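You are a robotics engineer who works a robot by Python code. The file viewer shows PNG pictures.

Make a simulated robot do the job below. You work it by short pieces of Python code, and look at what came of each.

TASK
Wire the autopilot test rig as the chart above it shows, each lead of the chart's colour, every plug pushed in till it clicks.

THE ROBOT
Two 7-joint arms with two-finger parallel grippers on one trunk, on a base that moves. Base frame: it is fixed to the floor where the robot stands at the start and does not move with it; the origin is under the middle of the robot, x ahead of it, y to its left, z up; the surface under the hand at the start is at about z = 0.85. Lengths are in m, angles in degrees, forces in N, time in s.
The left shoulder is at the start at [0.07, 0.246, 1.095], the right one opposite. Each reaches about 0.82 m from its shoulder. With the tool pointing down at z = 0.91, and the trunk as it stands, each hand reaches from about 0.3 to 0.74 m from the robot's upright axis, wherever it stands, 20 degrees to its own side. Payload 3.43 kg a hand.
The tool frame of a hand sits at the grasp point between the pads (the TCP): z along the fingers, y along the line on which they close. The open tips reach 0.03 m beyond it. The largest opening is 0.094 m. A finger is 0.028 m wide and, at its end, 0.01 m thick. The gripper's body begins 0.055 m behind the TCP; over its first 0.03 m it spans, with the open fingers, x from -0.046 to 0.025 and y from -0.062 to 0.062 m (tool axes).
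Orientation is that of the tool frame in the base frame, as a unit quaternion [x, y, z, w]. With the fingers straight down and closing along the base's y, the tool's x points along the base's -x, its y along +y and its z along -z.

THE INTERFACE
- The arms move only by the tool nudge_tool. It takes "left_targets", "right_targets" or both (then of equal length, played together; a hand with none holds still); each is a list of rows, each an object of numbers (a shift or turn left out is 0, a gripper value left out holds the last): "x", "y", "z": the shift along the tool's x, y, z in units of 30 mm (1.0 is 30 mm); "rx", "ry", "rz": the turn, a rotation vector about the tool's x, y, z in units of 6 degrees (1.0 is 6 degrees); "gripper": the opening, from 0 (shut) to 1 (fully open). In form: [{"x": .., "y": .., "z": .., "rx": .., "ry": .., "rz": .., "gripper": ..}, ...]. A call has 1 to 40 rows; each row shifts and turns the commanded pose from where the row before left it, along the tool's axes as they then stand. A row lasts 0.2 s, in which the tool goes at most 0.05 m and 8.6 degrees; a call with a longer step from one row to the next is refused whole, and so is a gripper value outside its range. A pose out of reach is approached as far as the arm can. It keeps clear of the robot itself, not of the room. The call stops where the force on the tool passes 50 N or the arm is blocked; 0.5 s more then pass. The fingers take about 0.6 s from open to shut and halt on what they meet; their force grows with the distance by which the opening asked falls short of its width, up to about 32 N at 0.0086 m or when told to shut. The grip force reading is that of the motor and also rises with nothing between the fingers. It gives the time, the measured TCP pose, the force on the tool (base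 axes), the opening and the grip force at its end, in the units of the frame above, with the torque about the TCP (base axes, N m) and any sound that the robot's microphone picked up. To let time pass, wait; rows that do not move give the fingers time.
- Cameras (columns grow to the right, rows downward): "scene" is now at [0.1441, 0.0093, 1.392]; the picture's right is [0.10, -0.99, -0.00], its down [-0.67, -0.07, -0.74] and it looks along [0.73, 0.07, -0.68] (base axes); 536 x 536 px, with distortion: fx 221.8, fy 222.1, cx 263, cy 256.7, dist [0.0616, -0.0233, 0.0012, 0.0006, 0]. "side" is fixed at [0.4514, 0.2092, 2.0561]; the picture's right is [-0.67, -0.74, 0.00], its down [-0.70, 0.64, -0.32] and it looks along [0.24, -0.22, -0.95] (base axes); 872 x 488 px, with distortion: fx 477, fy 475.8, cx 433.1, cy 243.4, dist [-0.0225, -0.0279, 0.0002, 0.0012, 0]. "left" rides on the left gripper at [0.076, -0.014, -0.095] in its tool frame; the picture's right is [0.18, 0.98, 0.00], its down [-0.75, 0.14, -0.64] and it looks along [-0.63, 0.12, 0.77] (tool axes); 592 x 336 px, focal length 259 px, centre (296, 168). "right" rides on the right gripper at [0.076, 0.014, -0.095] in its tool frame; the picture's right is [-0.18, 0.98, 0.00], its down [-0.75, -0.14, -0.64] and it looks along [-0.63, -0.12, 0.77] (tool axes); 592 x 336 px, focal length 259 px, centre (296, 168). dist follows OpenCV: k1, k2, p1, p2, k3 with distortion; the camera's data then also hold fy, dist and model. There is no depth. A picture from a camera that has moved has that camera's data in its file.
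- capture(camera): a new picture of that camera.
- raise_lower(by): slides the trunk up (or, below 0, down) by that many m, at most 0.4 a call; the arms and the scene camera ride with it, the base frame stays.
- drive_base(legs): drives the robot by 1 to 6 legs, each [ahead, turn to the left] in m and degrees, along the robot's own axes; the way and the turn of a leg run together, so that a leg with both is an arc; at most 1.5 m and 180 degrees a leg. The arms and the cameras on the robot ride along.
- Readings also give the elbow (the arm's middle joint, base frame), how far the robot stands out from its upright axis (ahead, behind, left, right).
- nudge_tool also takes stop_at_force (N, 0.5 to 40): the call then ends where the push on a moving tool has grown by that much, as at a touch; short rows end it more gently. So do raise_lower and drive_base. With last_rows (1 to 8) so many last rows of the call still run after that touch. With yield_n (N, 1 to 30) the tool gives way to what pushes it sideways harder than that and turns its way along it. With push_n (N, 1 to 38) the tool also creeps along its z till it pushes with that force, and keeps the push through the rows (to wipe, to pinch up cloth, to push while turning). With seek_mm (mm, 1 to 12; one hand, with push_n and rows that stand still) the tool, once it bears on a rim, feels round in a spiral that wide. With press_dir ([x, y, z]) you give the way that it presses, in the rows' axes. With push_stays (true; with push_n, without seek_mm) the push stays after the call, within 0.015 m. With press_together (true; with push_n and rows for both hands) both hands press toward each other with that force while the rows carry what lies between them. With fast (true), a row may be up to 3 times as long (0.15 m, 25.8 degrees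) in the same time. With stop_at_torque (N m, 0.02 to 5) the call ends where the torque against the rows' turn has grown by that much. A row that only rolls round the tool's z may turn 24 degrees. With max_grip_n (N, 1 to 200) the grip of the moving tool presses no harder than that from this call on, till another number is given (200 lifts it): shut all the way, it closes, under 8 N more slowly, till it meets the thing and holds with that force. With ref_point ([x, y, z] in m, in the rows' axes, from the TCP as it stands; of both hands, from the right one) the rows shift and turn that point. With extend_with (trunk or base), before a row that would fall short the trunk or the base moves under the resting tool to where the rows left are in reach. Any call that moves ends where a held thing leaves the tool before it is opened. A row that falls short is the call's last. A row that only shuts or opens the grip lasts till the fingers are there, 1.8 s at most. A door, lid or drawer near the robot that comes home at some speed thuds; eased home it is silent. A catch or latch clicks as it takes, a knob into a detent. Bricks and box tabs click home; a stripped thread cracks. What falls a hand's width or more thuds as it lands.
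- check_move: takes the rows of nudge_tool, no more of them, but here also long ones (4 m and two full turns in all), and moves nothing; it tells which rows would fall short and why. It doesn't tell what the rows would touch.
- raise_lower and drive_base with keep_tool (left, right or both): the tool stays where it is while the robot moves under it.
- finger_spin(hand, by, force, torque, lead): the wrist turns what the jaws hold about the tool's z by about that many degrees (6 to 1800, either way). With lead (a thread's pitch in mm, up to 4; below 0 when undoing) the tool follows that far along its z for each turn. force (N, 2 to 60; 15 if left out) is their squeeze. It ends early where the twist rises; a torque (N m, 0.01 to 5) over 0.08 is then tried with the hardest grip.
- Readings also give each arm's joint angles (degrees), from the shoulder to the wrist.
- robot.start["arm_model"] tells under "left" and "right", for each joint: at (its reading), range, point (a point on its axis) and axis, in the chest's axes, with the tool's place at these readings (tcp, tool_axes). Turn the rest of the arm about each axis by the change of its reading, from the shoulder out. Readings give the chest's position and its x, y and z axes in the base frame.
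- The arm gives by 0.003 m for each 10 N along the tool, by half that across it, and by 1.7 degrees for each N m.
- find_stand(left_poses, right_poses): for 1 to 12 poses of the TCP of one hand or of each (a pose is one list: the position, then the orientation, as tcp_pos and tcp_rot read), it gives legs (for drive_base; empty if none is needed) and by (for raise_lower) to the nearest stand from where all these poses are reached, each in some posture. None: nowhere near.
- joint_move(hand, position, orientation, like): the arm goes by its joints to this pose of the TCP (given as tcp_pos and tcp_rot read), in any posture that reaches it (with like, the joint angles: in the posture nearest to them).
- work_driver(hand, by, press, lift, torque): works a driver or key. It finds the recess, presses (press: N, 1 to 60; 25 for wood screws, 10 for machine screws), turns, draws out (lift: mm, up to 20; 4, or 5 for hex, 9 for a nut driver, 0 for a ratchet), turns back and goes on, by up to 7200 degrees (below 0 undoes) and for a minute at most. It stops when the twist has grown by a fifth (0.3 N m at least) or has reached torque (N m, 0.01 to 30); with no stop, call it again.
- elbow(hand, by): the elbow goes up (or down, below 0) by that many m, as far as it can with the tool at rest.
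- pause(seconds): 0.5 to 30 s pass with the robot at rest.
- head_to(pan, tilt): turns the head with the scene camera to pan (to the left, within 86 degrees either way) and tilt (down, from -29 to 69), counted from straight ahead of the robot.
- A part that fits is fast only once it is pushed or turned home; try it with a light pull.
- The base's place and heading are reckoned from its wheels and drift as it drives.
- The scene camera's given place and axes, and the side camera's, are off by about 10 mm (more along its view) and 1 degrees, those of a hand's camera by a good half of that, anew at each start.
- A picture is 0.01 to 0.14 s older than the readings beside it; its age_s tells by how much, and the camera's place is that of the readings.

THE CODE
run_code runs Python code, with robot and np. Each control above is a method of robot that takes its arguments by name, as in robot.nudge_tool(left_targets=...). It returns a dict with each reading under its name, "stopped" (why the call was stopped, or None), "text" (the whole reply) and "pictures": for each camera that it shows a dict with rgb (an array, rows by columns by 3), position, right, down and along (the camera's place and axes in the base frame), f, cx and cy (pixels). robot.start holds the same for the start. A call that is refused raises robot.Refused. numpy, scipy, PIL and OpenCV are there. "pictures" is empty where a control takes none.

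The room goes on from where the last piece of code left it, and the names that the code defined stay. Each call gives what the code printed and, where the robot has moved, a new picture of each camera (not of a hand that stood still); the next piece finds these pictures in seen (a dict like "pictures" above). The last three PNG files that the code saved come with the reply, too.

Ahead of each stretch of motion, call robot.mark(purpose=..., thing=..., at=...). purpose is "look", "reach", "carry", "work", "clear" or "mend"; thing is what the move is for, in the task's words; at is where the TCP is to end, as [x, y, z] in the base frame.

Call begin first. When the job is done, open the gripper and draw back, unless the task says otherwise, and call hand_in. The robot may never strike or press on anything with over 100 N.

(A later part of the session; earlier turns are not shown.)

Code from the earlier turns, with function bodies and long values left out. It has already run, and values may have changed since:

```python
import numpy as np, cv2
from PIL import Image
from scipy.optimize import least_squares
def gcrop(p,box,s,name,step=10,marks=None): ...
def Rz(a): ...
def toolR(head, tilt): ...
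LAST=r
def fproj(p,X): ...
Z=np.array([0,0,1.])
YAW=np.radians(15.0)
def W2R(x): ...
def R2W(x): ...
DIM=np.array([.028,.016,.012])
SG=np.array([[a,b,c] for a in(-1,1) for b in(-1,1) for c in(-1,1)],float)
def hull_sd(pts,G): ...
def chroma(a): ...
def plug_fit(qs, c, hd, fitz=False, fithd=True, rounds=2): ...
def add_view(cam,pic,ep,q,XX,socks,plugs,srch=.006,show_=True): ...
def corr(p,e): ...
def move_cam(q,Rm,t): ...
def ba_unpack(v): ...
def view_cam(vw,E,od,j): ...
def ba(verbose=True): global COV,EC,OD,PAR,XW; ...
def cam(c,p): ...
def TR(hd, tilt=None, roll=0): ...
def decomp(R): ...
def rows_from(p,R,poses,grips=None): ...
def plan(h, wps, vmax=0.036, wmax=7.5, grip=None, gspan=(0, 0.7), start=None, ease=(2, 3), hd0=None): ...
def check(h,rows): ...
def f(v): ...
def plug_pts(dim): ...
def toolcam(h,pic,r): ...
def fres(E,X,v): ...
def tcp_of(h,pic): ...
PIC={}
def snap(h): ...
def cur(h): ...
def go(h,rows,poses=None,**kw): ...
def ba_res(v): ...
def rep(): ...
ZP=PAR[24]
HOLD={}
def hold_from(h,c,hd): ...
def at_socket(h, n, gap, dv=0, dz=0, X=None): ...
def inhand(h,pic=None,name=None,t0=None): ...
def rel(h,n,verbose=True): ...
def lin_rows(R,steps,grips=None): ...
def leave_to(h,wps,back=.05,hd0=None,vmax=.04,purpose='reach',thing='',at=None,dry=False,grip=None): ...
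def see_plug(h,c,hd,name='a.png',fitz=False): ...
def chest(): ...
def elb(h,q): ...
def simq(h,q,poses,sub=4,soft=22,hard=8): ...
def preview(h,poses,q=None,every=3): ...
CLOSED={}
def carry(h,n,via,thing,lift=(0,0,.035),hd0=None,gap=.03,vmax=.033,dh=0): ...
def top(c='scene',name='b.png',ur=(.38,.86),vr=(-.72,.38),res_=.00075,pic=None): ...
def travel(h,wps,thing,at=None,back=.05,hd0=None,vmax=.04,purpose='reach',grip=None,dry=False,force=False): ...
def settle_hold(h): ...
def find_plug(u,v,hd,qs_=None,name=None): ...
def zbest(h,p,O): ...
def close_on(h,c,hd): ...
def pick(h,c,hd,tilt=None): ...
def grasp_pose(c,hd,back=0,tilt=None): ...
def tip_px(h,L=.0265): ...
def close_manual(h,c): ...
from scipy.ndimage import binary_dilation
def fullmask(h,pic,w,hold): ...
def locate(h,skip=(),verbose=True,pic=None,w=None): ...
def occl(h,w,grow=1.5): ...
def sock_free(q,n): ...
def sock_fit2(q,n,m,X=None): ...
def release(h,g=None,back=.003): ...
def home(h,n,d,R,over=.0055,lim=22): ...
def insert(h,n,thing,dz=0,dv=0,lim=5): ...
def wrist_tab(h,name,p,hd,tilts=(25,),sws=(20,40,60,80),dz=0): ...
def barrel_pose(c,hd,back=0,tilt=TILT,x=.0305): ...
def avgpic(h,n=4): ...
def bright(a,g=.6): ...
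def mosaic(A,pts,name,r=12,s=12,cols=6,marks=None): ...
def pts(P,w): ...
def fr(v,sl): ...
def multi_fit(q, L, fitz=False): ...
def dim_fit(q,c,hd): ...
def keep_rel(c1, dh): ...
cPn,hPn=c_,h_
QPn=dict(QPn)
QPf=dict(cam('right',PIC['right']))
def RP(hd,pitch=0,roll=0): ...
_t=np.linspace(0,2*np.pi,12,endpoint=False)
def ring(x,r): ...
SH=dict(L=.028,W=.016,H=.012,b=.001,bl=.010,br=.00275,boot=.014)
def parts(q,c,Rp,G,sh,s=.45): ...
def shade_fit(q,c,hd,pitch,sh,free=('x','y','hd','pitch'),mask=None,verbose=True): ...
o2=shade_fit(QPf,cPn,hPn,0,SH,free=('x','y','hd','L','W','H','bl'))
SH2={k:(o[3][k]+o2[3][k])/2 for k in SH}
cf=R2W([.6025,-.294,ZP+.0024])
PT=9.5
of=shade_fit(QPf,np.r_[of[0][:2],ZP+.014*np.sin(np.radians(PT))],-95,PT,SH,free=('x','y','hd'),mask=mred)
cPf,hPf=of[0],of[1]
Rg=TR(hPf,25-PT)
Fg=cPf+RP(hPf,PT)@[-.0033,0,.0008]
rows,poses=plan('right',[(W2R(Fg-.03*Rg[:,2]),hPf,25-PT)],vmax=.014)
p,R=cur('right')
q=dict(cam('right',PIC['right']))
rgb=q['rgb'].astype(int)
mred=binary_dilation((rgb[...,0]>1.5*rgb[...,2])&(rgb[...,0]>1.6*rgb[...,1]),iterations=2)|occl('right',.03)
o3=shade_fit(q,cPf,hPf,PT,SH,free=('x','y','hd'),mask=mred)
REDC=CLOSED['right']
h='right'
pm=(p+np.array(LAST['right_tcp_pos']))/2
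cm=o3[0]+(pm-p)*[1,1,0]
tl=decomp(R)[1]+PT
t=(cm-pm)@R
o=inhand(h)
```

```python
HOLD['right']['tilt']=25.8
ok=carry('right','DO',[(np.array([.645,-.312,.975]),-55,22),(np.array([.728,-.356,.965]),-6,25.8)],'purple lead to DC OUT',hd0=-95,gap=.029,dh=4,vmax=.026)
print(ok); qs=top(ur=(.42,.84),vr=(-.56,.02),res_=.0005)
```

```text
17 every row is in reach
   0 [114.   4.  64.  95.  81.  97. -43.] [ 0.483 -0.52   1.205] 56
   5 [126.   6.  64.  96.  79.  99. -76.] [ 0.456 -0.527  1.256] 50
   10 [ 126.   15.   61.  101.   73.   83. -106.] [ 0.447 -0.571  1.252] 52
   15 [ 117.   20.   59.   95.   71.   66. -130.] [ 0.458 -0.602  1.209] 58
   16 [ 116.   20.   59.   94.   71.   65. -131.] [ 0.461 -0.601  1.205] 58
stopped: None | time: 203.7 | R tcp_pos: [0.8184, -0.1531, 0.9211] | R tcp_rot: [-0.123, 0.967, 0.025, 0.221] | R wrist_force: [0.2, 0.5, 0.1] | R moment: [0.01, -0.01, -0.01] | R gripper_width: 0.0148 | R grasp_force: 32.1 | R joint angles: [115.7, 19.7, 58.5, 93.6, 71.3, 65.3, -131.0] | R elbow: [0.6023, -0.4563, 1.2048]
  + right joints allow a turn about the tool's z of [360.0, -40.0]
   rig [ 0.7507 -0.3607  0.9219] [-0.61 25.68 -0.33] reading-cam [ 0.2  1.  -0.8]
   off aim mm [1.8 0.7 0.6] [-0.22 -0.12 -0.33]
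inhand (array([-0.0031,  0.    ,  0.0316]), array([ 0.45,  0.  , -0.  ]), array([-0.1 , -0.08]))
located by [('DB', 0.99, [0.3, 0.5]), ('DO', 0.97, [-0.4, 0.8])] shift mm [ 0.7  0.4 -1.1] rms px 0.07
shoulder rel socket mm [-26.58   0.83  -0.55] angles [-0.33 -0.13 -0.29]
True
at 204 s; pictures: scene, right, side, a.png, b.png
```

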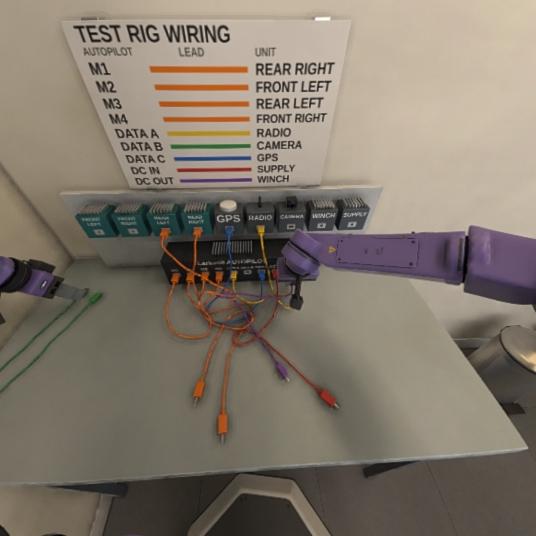

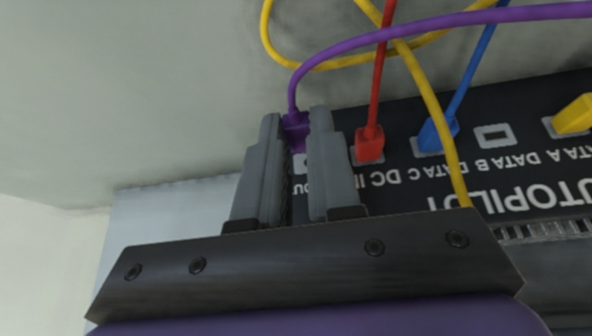

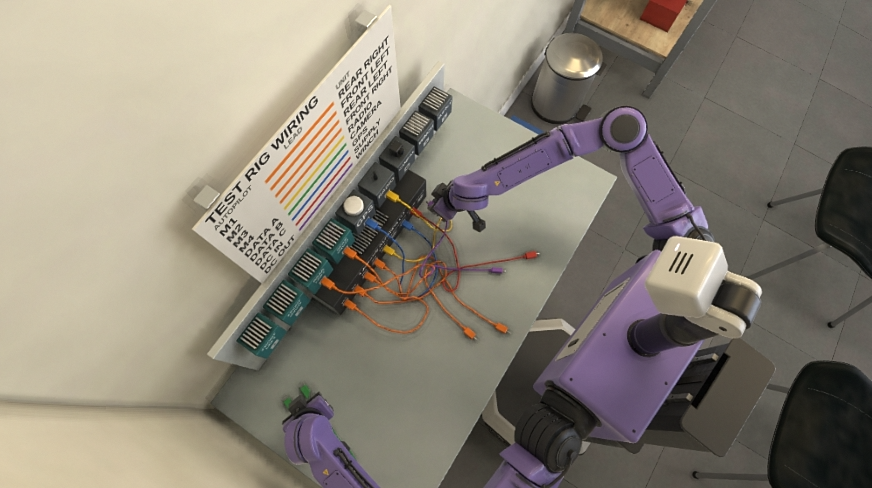

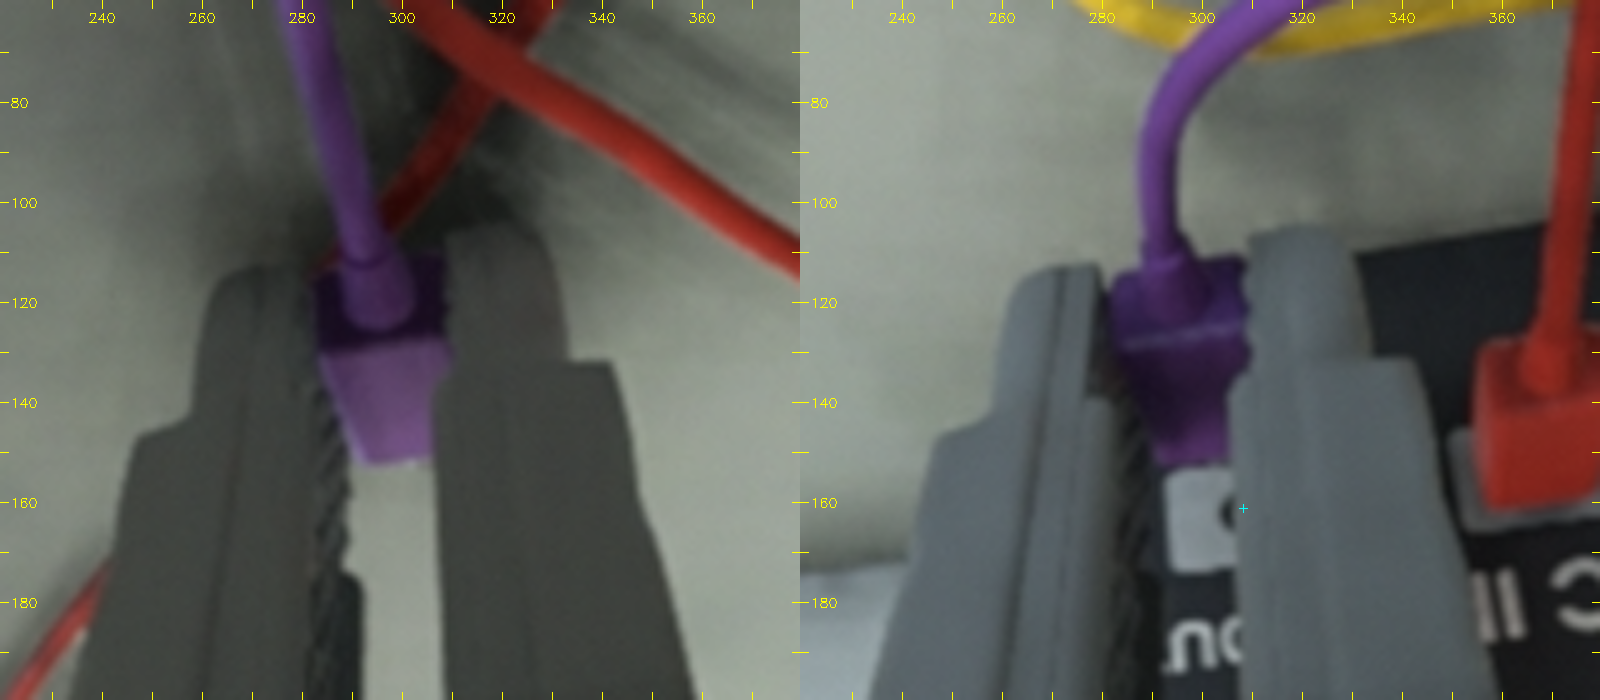

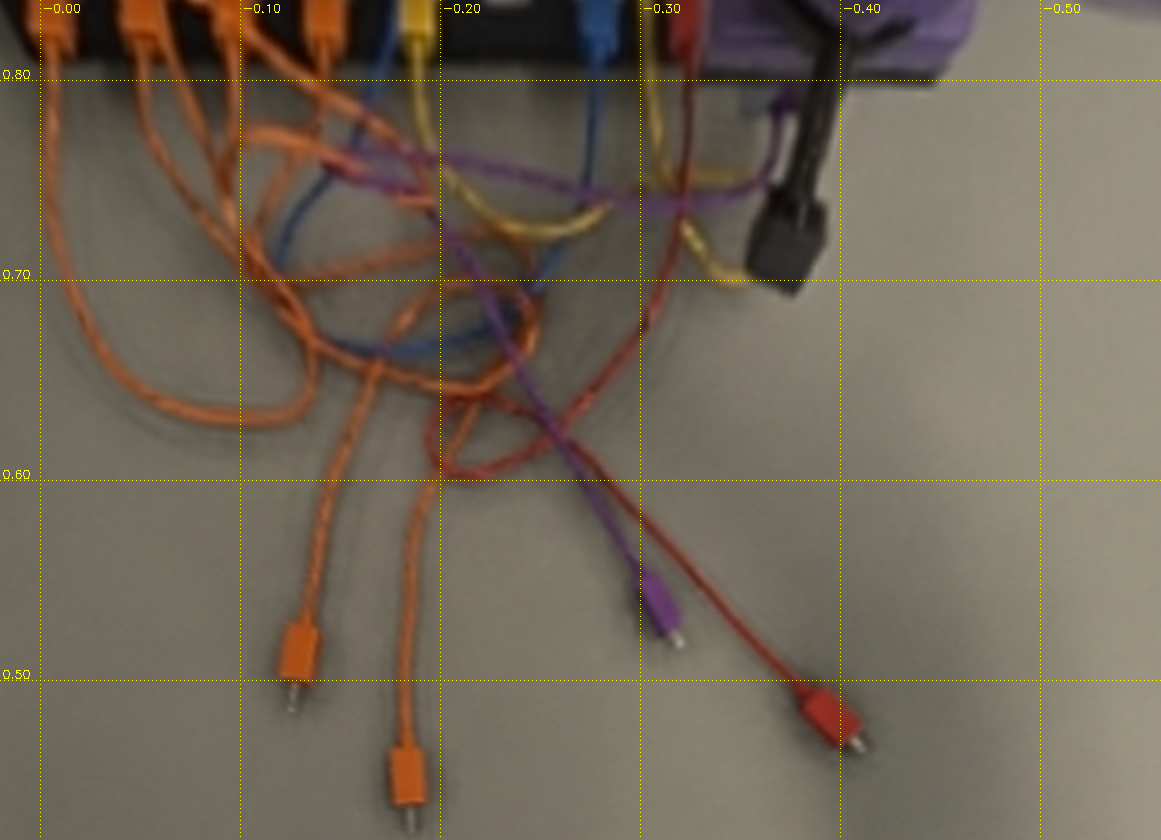

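```python
settle_hold('right'); ok=insert('right','DO','purple lead into DC OUT')
```

```text
stopped: stopped in row 7 (right hand): the force on the tool changed by as much as was asked; the commanded pose now lies on the row's line, as far along as the tool got | time: 206.2 | R tcp_pos: [0.8375, -0.1494, 0.921] | R tcp_rot: [-0.127, 0.967, 0.028, 0.217] | R wrist_force: [-1.6, -0.5, -1.2] | R moment: [-0.01, 0.13, -0.02] | R gripper_width: 0.0144 | R grasp_force: 31.9 | R joint angles: [113.9, 17.9, 59.2, 87.8, 73.6, 65.1, -135.6] | R elbow: [0.6053, -0.4492, 1.1989]
  + right joints allow a turn about the tool's z of [360.0, -40.0]
  + stopped in row 7 (right hand) the force on the tool changed by as much as was asked; the commanded pose now lies on the row's line, as far along as the tool got
   rig [ 0.771  -0.3601  0.9215] [-0.17 25.22 -0.04] reading-cam [-0.7 -1.  -0.5]
located by [('DB', 0.99, [2.2, -0.8])] shift mm [ 1.4 -1.  -0.1] rms px 0.03
shoulder rel socket mm [-5.59  0.5  -0.03] angles [ 0.16 -0.56 -0.03]
inhand (array([-0.0023,  0.    ,  0.0312]), array([-0.64,  0.  ,  0.  ]), array([0.02, 0.03]))
stopped: None | time: 208.1 | R tcp_pos: [0.845, -0.1479, 0.9211] | R tcp_rot: [-0.126, 0.968, 0.027, 0.214] | R wrist_force: [-11.2, -3.8, -2.4] | R moment: [-0.14, 0.35, -0.03] | R gripper_width: 0.0144 | R grasp_force: 32.0 | R joint angles: [112.9, 16.7, 59.4, 84.8, 74.8, 65.5, -137.7] | R elbow: [0.6075, -0.4436, 1.1951]
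  + right joints allow a turn about the tool's z of [360.0, -30.0]
  + heard snap
   rig [ 0.7797 -0.3615  0.9224] [-0.33 24.89 -0.14] reading-cam [-1.7 -0.  -1.3]
located by [('DB', 0.99, [-0.5, 0.8])] shift mm [-0.6  0.2 -0.5] rms px 0.01
shoulder rel socket mm [0.98 0.16 0.33] angles [ 0.04 -0.91 -0.13]
inhand (array([-0.0025,  0.    ,  0.0313]), array([-0.39,  0.  , -0.  ]), array([0.02, 0.03]))
CLICKED
at 208 s; pictures: scene, right, side, a.png
```

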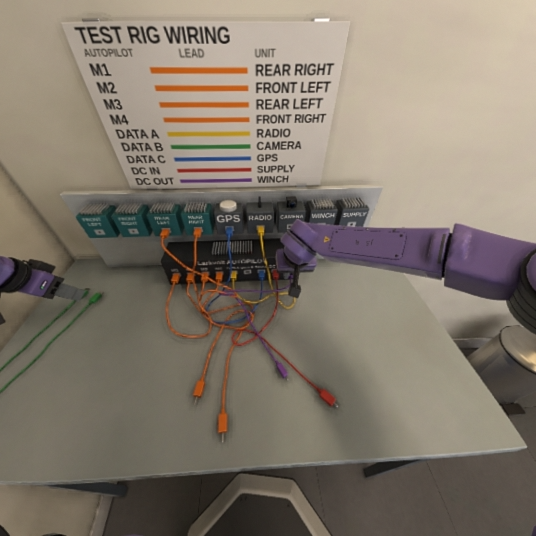

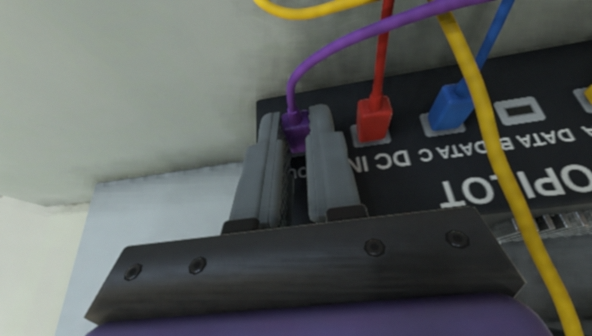

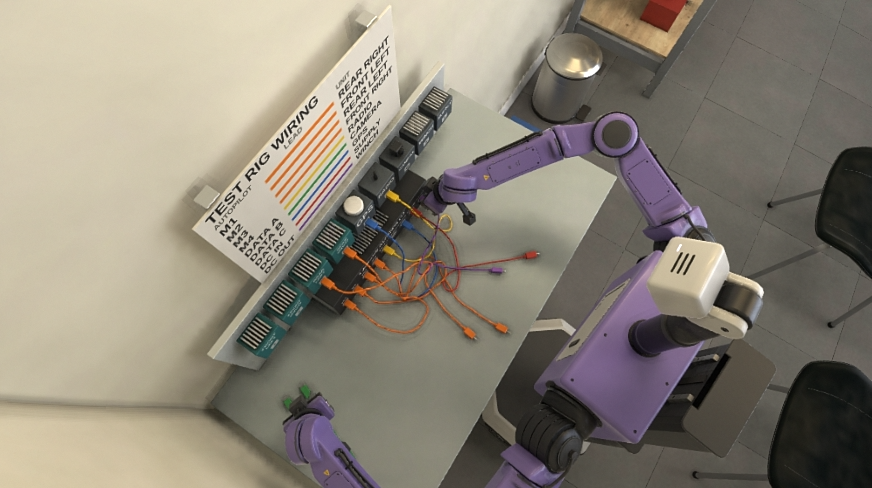

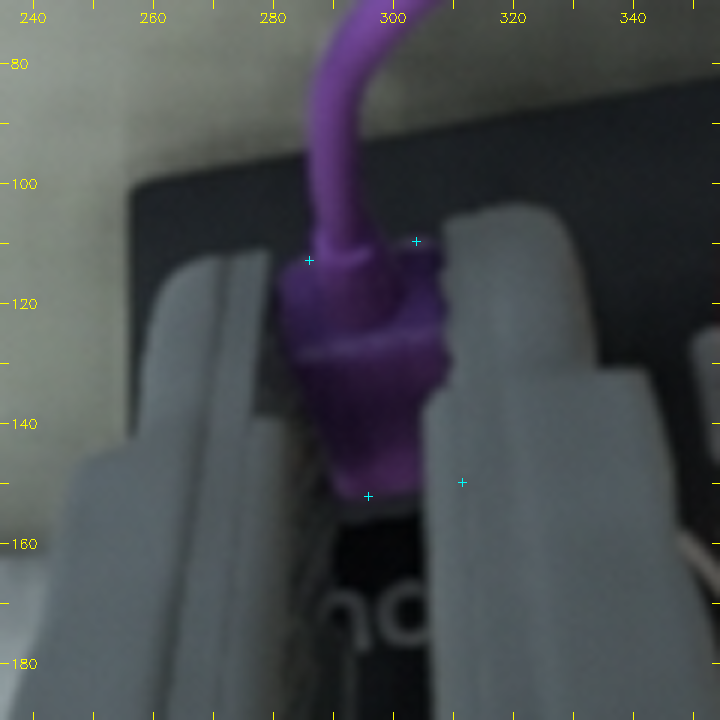

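```python
release('right')
qs=top(ur=(.42,.84),vr=(-.56,.02),res_=.0005); qd=top('side','c.png',ur=(.42,.84),vr=(-.56,.02),res_=.0005)
cR2,hR2=find_plug(.4815,-.395,-130)
HS=HOLD['right']
for tl in (25,30,35):
    HOLD['right']=dict(t=np.array([-.0027,0,.0314]),tilt=tl)
    for n in ('SUP','WIN'):
        rows,poses=plan('right',[(np.array([.70,-.42,1.05]),0,tl),at_socket('right',n,.03),at_socket('right',n,-.005)],hd0=0)
        Q=simq('right',LAST['right_joint angles'],poses); print(tl,n,check('right',rows)[:200],Q[-1].round(0))
HOLD['right']=HS
```

```text
stopped: None | time: 209.1 | R tcp_pos: [0.8482, -0.1468, 0.9215] | R tcp_rot: [-0.127, 0.966, 0.027, 0.222] | R wrist_force: [0.7, 0.4, 0.6] | R moment: [0.0, 0.02, -0.01] | R gripper_width: 0.0299 | R grasp_force: 0.0 | R joint angles: [113.1, 16.9, 59.3, 85.3, 73.9, 64.8, -136.8] | R elbow: [0.607, -0.4444, 1.1951]
  + right joints allow a turn about the tool's z of [360.0, -30.0]
plug [ 0.4811 -0.3941  0.8564] -135.1 0.07
25 SUP right hand would fall short: row 12 (row 12: joint 7 at its end (1 is at the shoulder); short by 0.007 m and 0.0 degrees; another posture of the arm reaches the last pose; with extend_with the robot l [ 125.   30.   56.   72.   90.   76. -174.]
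25 WIN every row is in reach [ 125.   21.   58.   72.   91.   75. -165.]
30 SUP every row is in reach [ 128.   32.   53.   79.   90.   67. -167.]
30 WIN every row is in reach [ 123.   25.   61.   78.   82.   72. -158.]
35 SUP every row is in reach [ 126.   37.   57.   84.   81.   64. -160.]
35 WIN every row is in reach [ 124.   28.   61.   84.   77.   67. -151.]
at 209 s; pictures: scene, right, side, b.png, c.png
```

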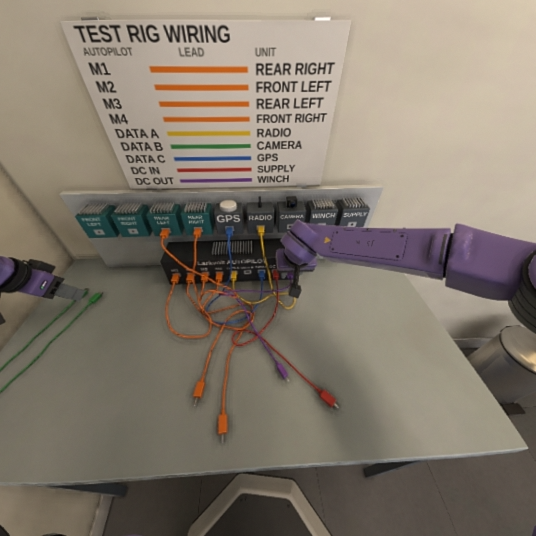

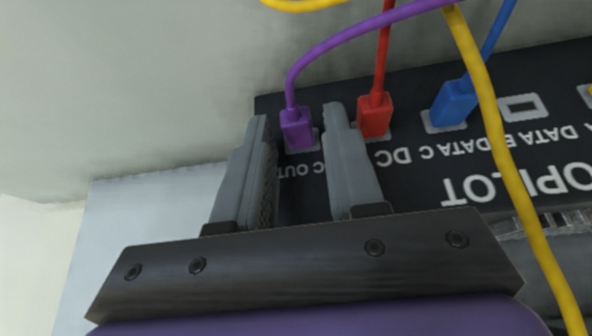

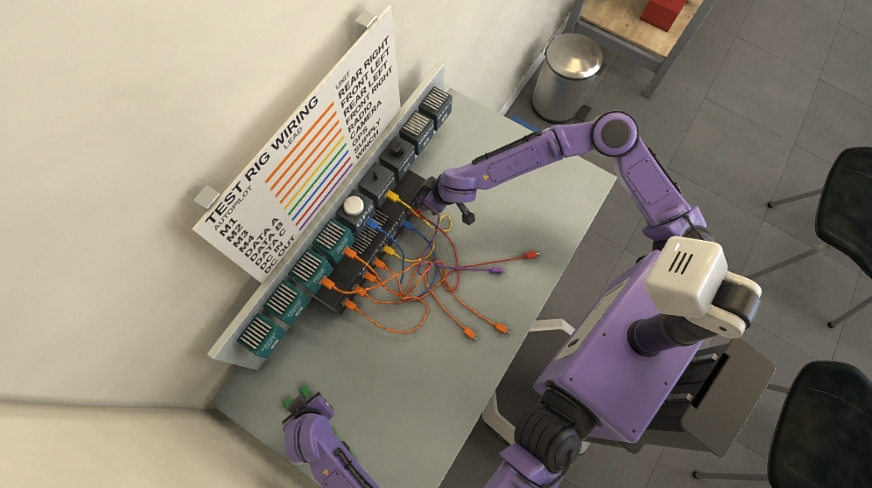

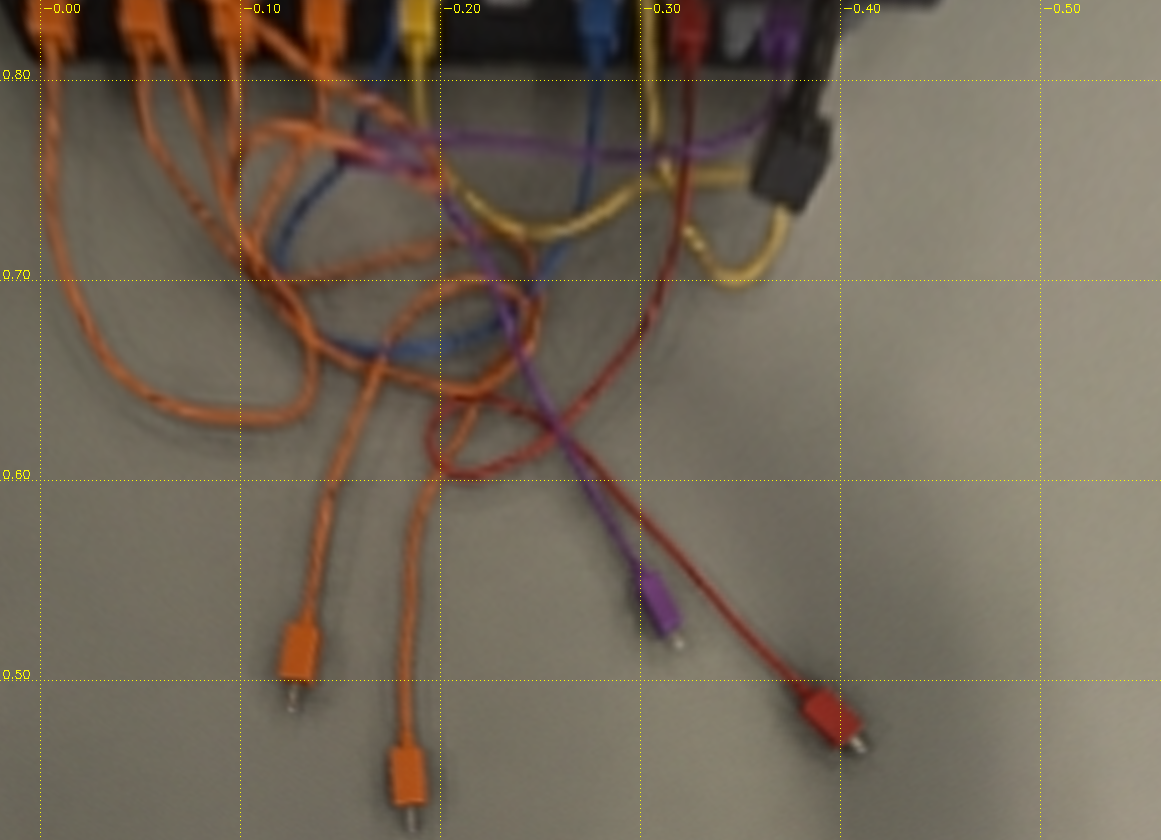

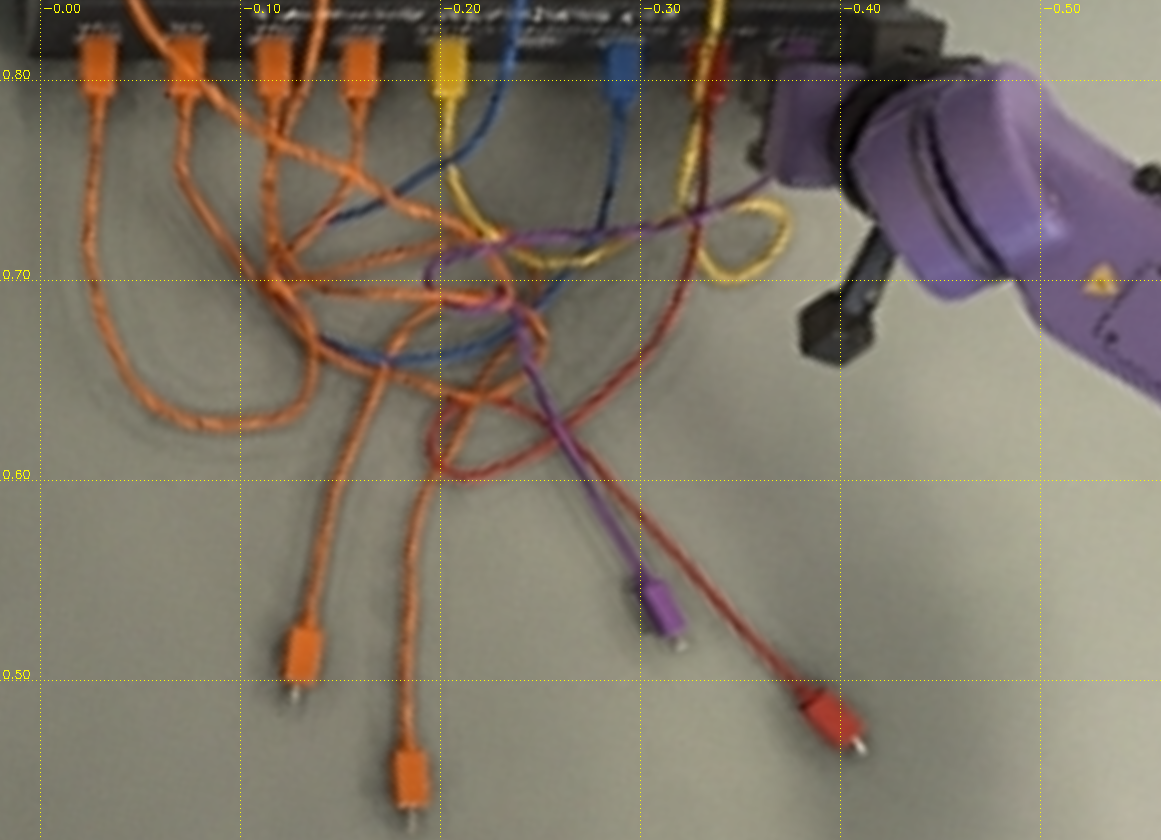

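```python
TL=33
wps=[(np.array([.69,-.385,1.0]),-35,27),(np.array([.57,-.385,.985]),-100,31),(grasp_pose(cR2,hR2,.055,TL),hR2,TL)]
r=travel('right',wps,'free red lead plug',at=R2W(grasp_pose(cR2,hR2,0,TL)),hd0=0)
cR2,hR2=see_plug('right',cR2,hR2)
```

```text
22 every row is in reach
   0 [ 115.   18.   60.   87.   75.   66. -137.] [ 0.467 -0.589  1.203] 58
   5 [ 129.   21.   59.  102.   72.   83. -111.] [ 0.428 -0.598  1.263] 52
   10 [133.  14.  58. 105.  75. 101. -80.] [ 0.425 -0.567  1.283] 46
   15 [132.  12.  58. 106.  82. 115. -52.] [ 0.432 -0.556  1.279] 45
   20 [121.  13.  60. 106.  90. 115. -17.] [ 0.462 -0.565  1.232] 54
   21 [120.  13.  61. 106.  91. 115. -15.] [ 0.464 -0.566  1.228] 54
stopped: None | time: 213.9 | R tcp_pos: [0.5914, -0.2127, 0.9285] | R tcp_rot: [0.83, 0.479, -0.248, 0.143] | R wrist_force: [-1.0, 1.0, -0.2] | R moment: [-0.03, 0.0, 0.01] | R gripper_width: 0.0299 | R grasp_force: 0.1 | R joint angles: [119.7, 13.1, 60.6, 105.8, 90.6, 114.8, -15.0] | R elbow: [0.5948, -0.4249, 1.2277]
  + right joints allow a turn about the tool's z of [180.0, -150.0]
   rig [ 0.5134 -0.3594  0.9296] [-134.92   33.21    0.03] reading-cam [ 2.8  0.9 -1.1]
   off aim mm [-2.5  0.1 -0.9] [0.19 0.21 0.03]
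no sockets seen
plug [ 0.4812 -0.3941  0.8564] -135.6 err 0.197 moved mm [0.1 0.1 0. ]
at 214 s; pictures: scene, right, side, a.png
```

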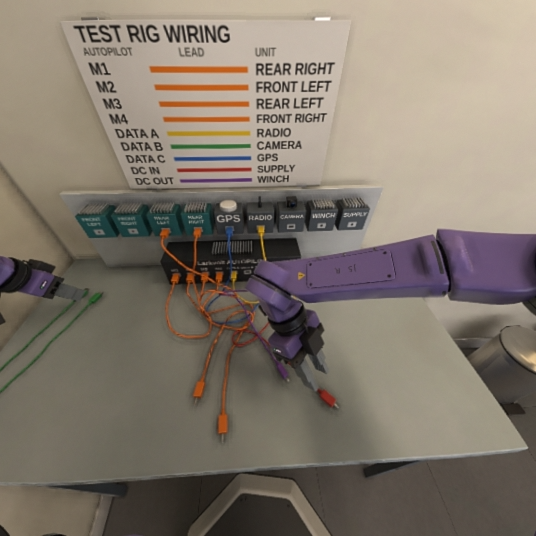

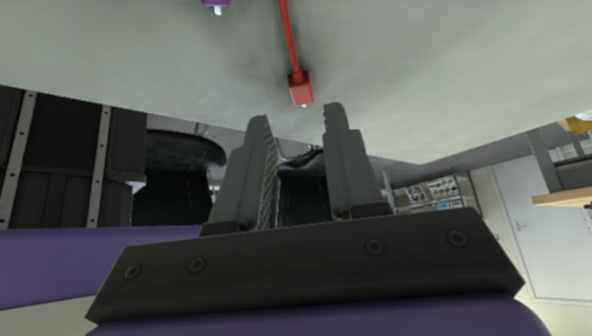

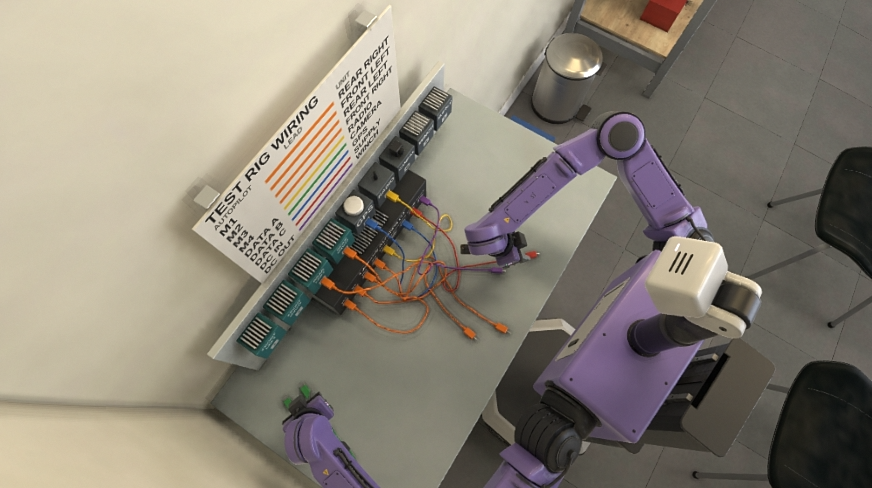

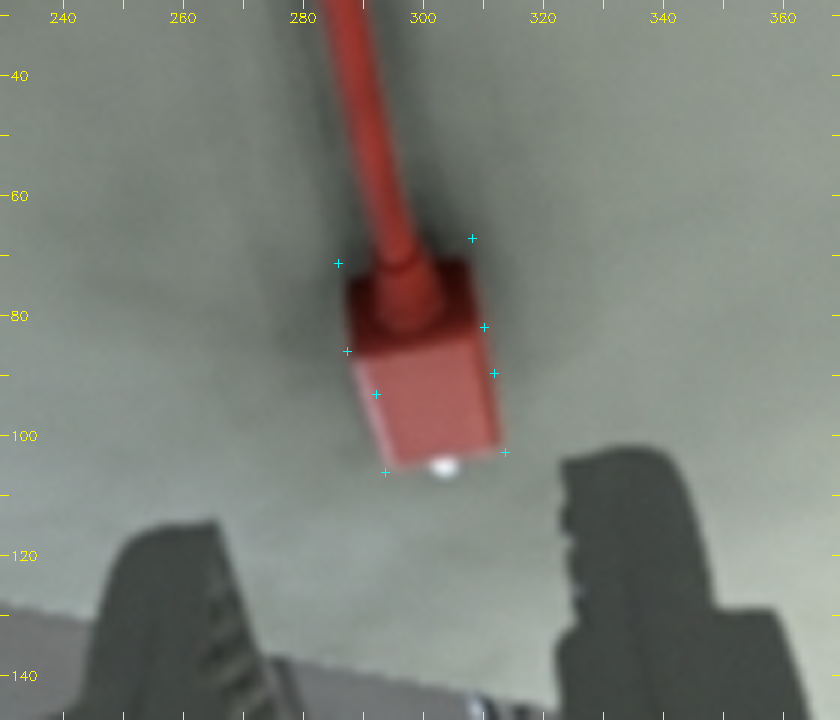

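```python
A=Rz(YAW+np.radians(hR2)); cR2=cR2+A[:,0]*.001
rows,poses=plan('right',[(grasp_pose(cR2,hR2,0,TL)+[0,0,.0003],hR2,TL)],vmax=.02)
r=go('right',rows,poses)
p,R=cur('right'); q=cam('right',PIC['right']); print('tips',(p+.03*R[:,2]-cR2)@A*1000)
gcrop(PIC['right'],(240,80,360,180),8,'a.png',marks=fproj(q,cR2+(SG*DIM/2)@A.T));
```

```text
stopped: None | time: 215.2 | R tcp_pos: [0.5774, -0.2415, 0.8857] | R tcp_rot: [0.835, 0.475, -0.241, 0.139] | R wrist_force: [-0.1, -0.5, 0.1] | R moment: [0.01, -0.01, 0.0] | R gripper_width: 0.0299 | R grasp_force: 0.0 | R joint angles: [115.7, 17.5, 57.9, 112.3, 87.7, 107.8, -8.0] | R elbow: [0.6019, -0.4456, 1.2022]
  + right joints allow a turn about the tool's z of [180.0, -160.0]
   rig [ 0.4942 -0.3831  0.8856] [-135.58   32.46    0.16] reading-cam [1.  0.4 0.1]
   off aim mm [ 0.  -1.7  0.8] [ 0.02 -0.54  0.16]
tips [-1.8327  1.342   3.9015]
at 215 s; pictures: scene, right, side, a.png
```

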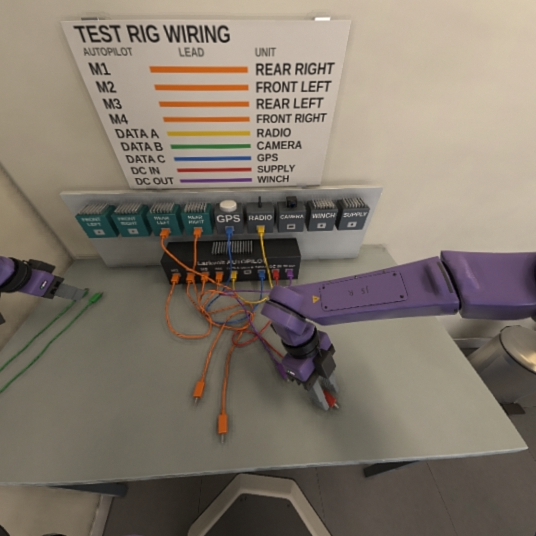

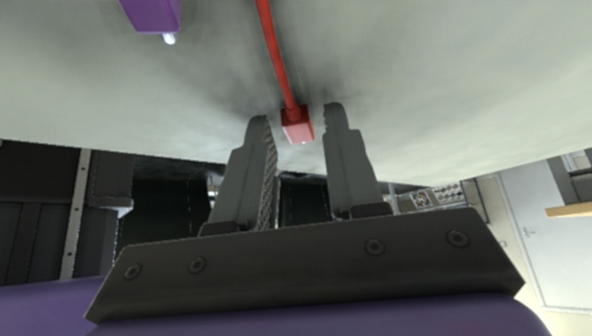

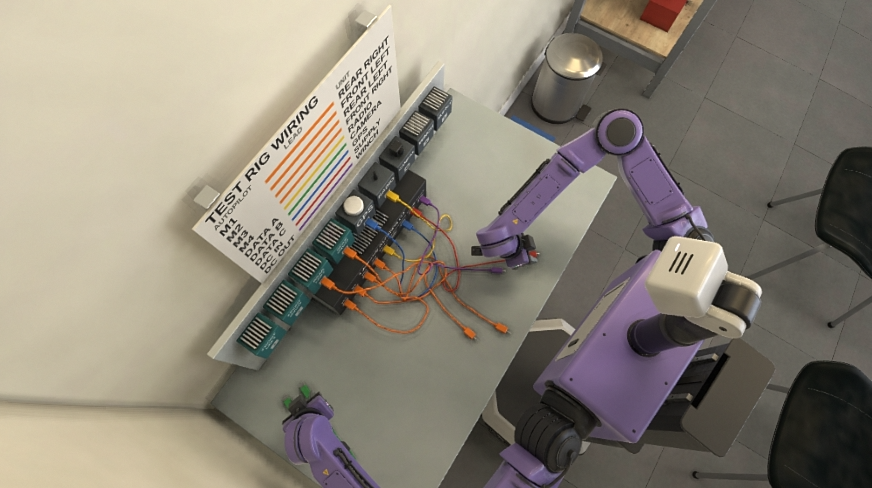

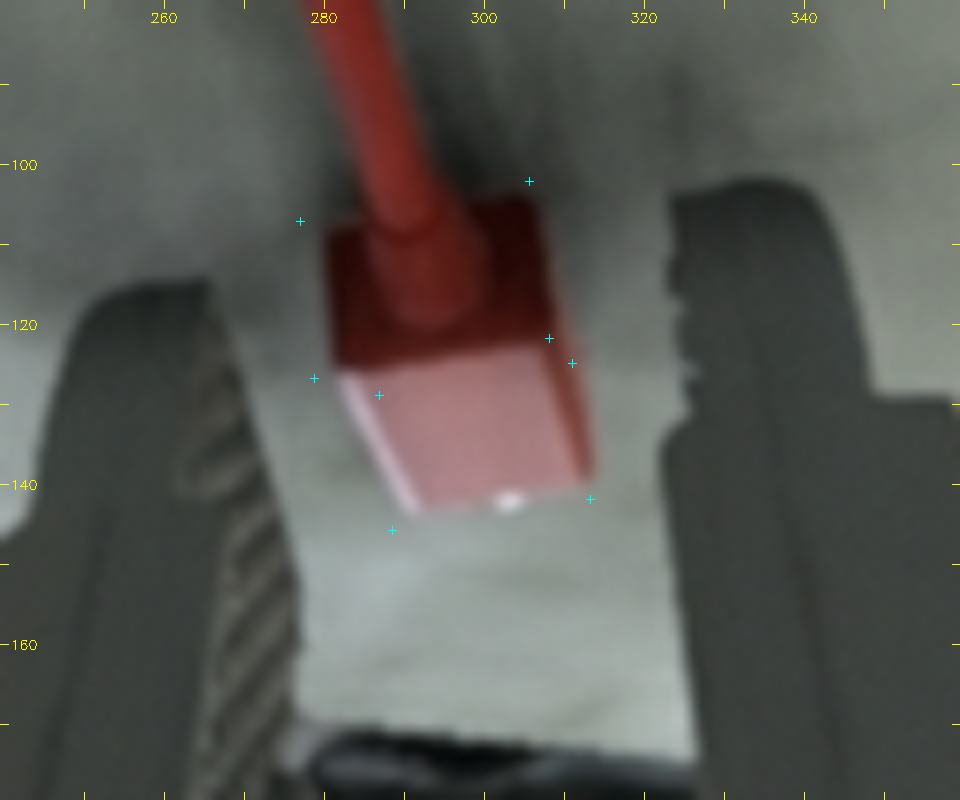

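```python
h='right'; dp=-Z*.0012
r=go(h,rows_from(p,R,[(p+dp,R)])+[dict(gripper=0)]); CLOSED[h]=PIC[h]; p2,R2=cur(h)
pm=(p+dp+p2+np.array(LAST['right_tcp_pos']))/3; tl=(decomp(R)[1]+decomp(R2)[1])/2
t=(cR2-pm)@TR(decomp(R2)[0],tl); t[1]=0; HOLD[h]=dict(t=t,tilt=tl); print(HOLD[h])
o=inhand(h,name='a.png'); print(o); HOLD[h]['t']=o[0]; print('plug frame',HOLD[h]['t']@toolR(0,tl).T*1000)
```

```text
stopped: None | time: 215.8 | R tcp_pos: [0.578, -0.2398, 0.8836] | R tcp_rot: [0.834, 0.476, -0.242, 0.139] | R wrist_force: [-1.1, -0.2, 2.8] | R moment: [0.02, 0.02, 0.02] | R gripper_width: 0.0149 | R grasp_force: 31.8 | R joint angles: [115.4, 17.3, 57.8, 112.0, 87.6, 107.7, -8.1] | R elbow: [0.6008, -0.4467, 1.2012]
  + right joints allow a turn about the tool's z of [180.0, -160.0]
   rig [ 0.4963 -0.3827  0.8842] [-135.62   32.43    0.05] reading-cam [-0.   1.4 -0.6]
{'t': array([-0.0016,  0.    ,  0.0338]), 'tilt': np.float64(32.443702307739244)}
(array([-0.0001,  0.    ,  0.0329]), array([-1.71,  0.  ,  0.  ]), array([0.14, 0.14]))
plug frame [ 17.7661   0.     -27.6691]
at 216 s; pictures: scene, right, side, a.png
```

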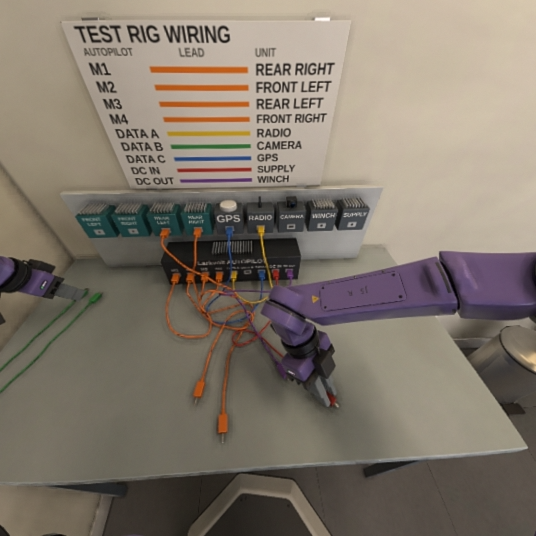

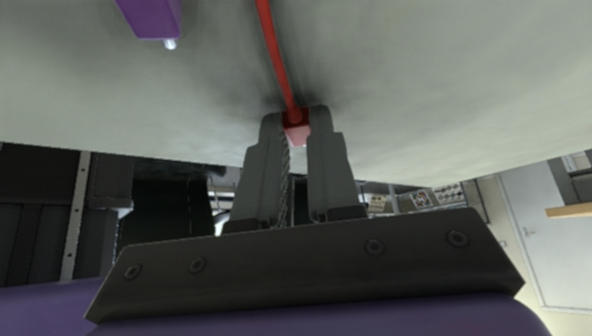

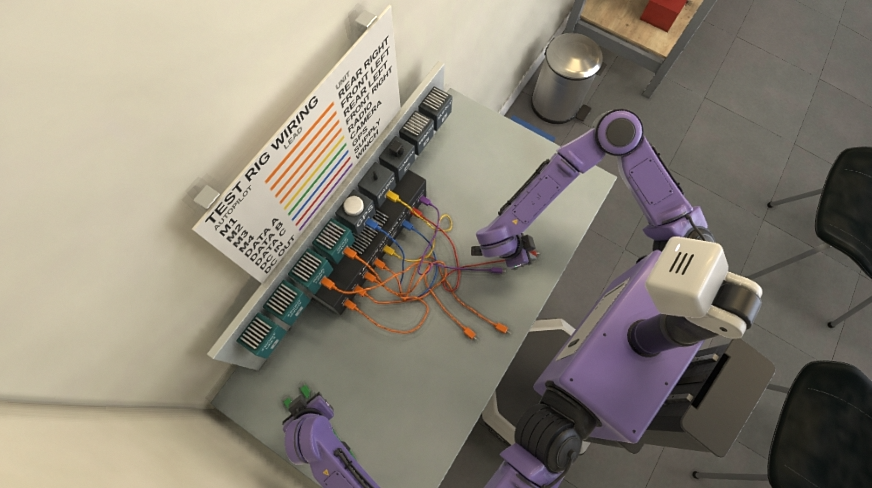

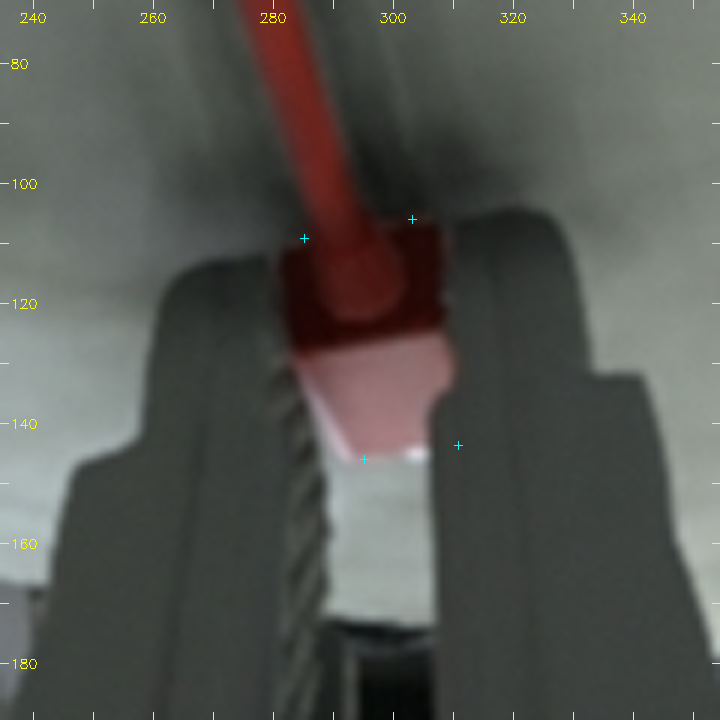

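```python
HOLD[h]['t']=np.array([.0172,0,-.0274])@toolR(0,tl)
ok=carry('right','SUP',[(np.array([.535,-.47,.935]),-92,tl),(np.array([.63,-.53,1.0]),-42,tl),(np.array([.725,-.532,1.052]),-6,tl)],'red lead to SUPPLY',lift=(.002,-.012,.022),hd0=-135,gap=.032,dh=6)
print(ok); qs=top(ur=(.42,.84),vr=(-.66,.02),res_=.0005)
```

```text
22 every row is in reach
   0 [118.  18.  58. 113.  87. 109. -11.] [ 0.461 -0.59   1.215] 56
   5 [132.  24.  50. 123.  76. 106. -44.] [ 0.415 -0.614  1.267] 48
   10 [144.  34.  42. 128.  65.  93. -78.] [ 0.355 -0.657  1.289] 47
   15 [ 148.   44.   41.  120.   67.   76. -117.] [ 0.323 -0.693  1.273] 55
   20 [ 135.   40.   50.   94.   85.   64. -157.] [ 0.37  -0.68   1.252] 59
   21 [ 134.   38.   50.   91.   86.   64. -159.] [ 0.376 -0.675  1.251] 59
stopped: None | time: 220.8 | R tcp_pos: [0.8899, -0.3102, 1.057] | R tcp_rot: [-0.121, 0.953, 0.035, 0.277] | R wrist_force: [0.1, 0.6, 0.0] | R moment: [0.01, -0.01, -0.01] | R gripper_width: 0.0146 | R grasp_force: 31.6 | R joint angles: [133.8, 38.4, 50.1, 91.5, 85.7, 64.2, -158.6] | R elbow: [0.5404, -0.5541, 1.2528]
  + right joints allow a turn about the tool's z of [330.0, -10.0]
   rig [ 0.778  -0.5294  1.0587] [-0.66 32.49 -0.15] reading-cam [ 1.2 -0.5 -1.7]
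   off aim mm [-0.6  0.4  0.6] [-0.27  0.05 -0.15]
inhand (array([-0.0001,  0.    ,  0.0325]), array([0.33, 0.  , 0.  ]), array([-0.1, -0.1]))
located by [('CAM', 0.99, [2.0, 0.7]), ('WIN', 0.99, [1.2, 1.0]), ('SUP', 0.99, [0.6, 1.2])] shift mm [ 1.1 -0.5 -1.5] rms px 0.06
shoulder rel socket mm [-31.56  -0.25  -0.92] angles [-0.43  0.04 -0.07]
True
at 221 s; pictures: scene, right, side, a.png, b.png
```

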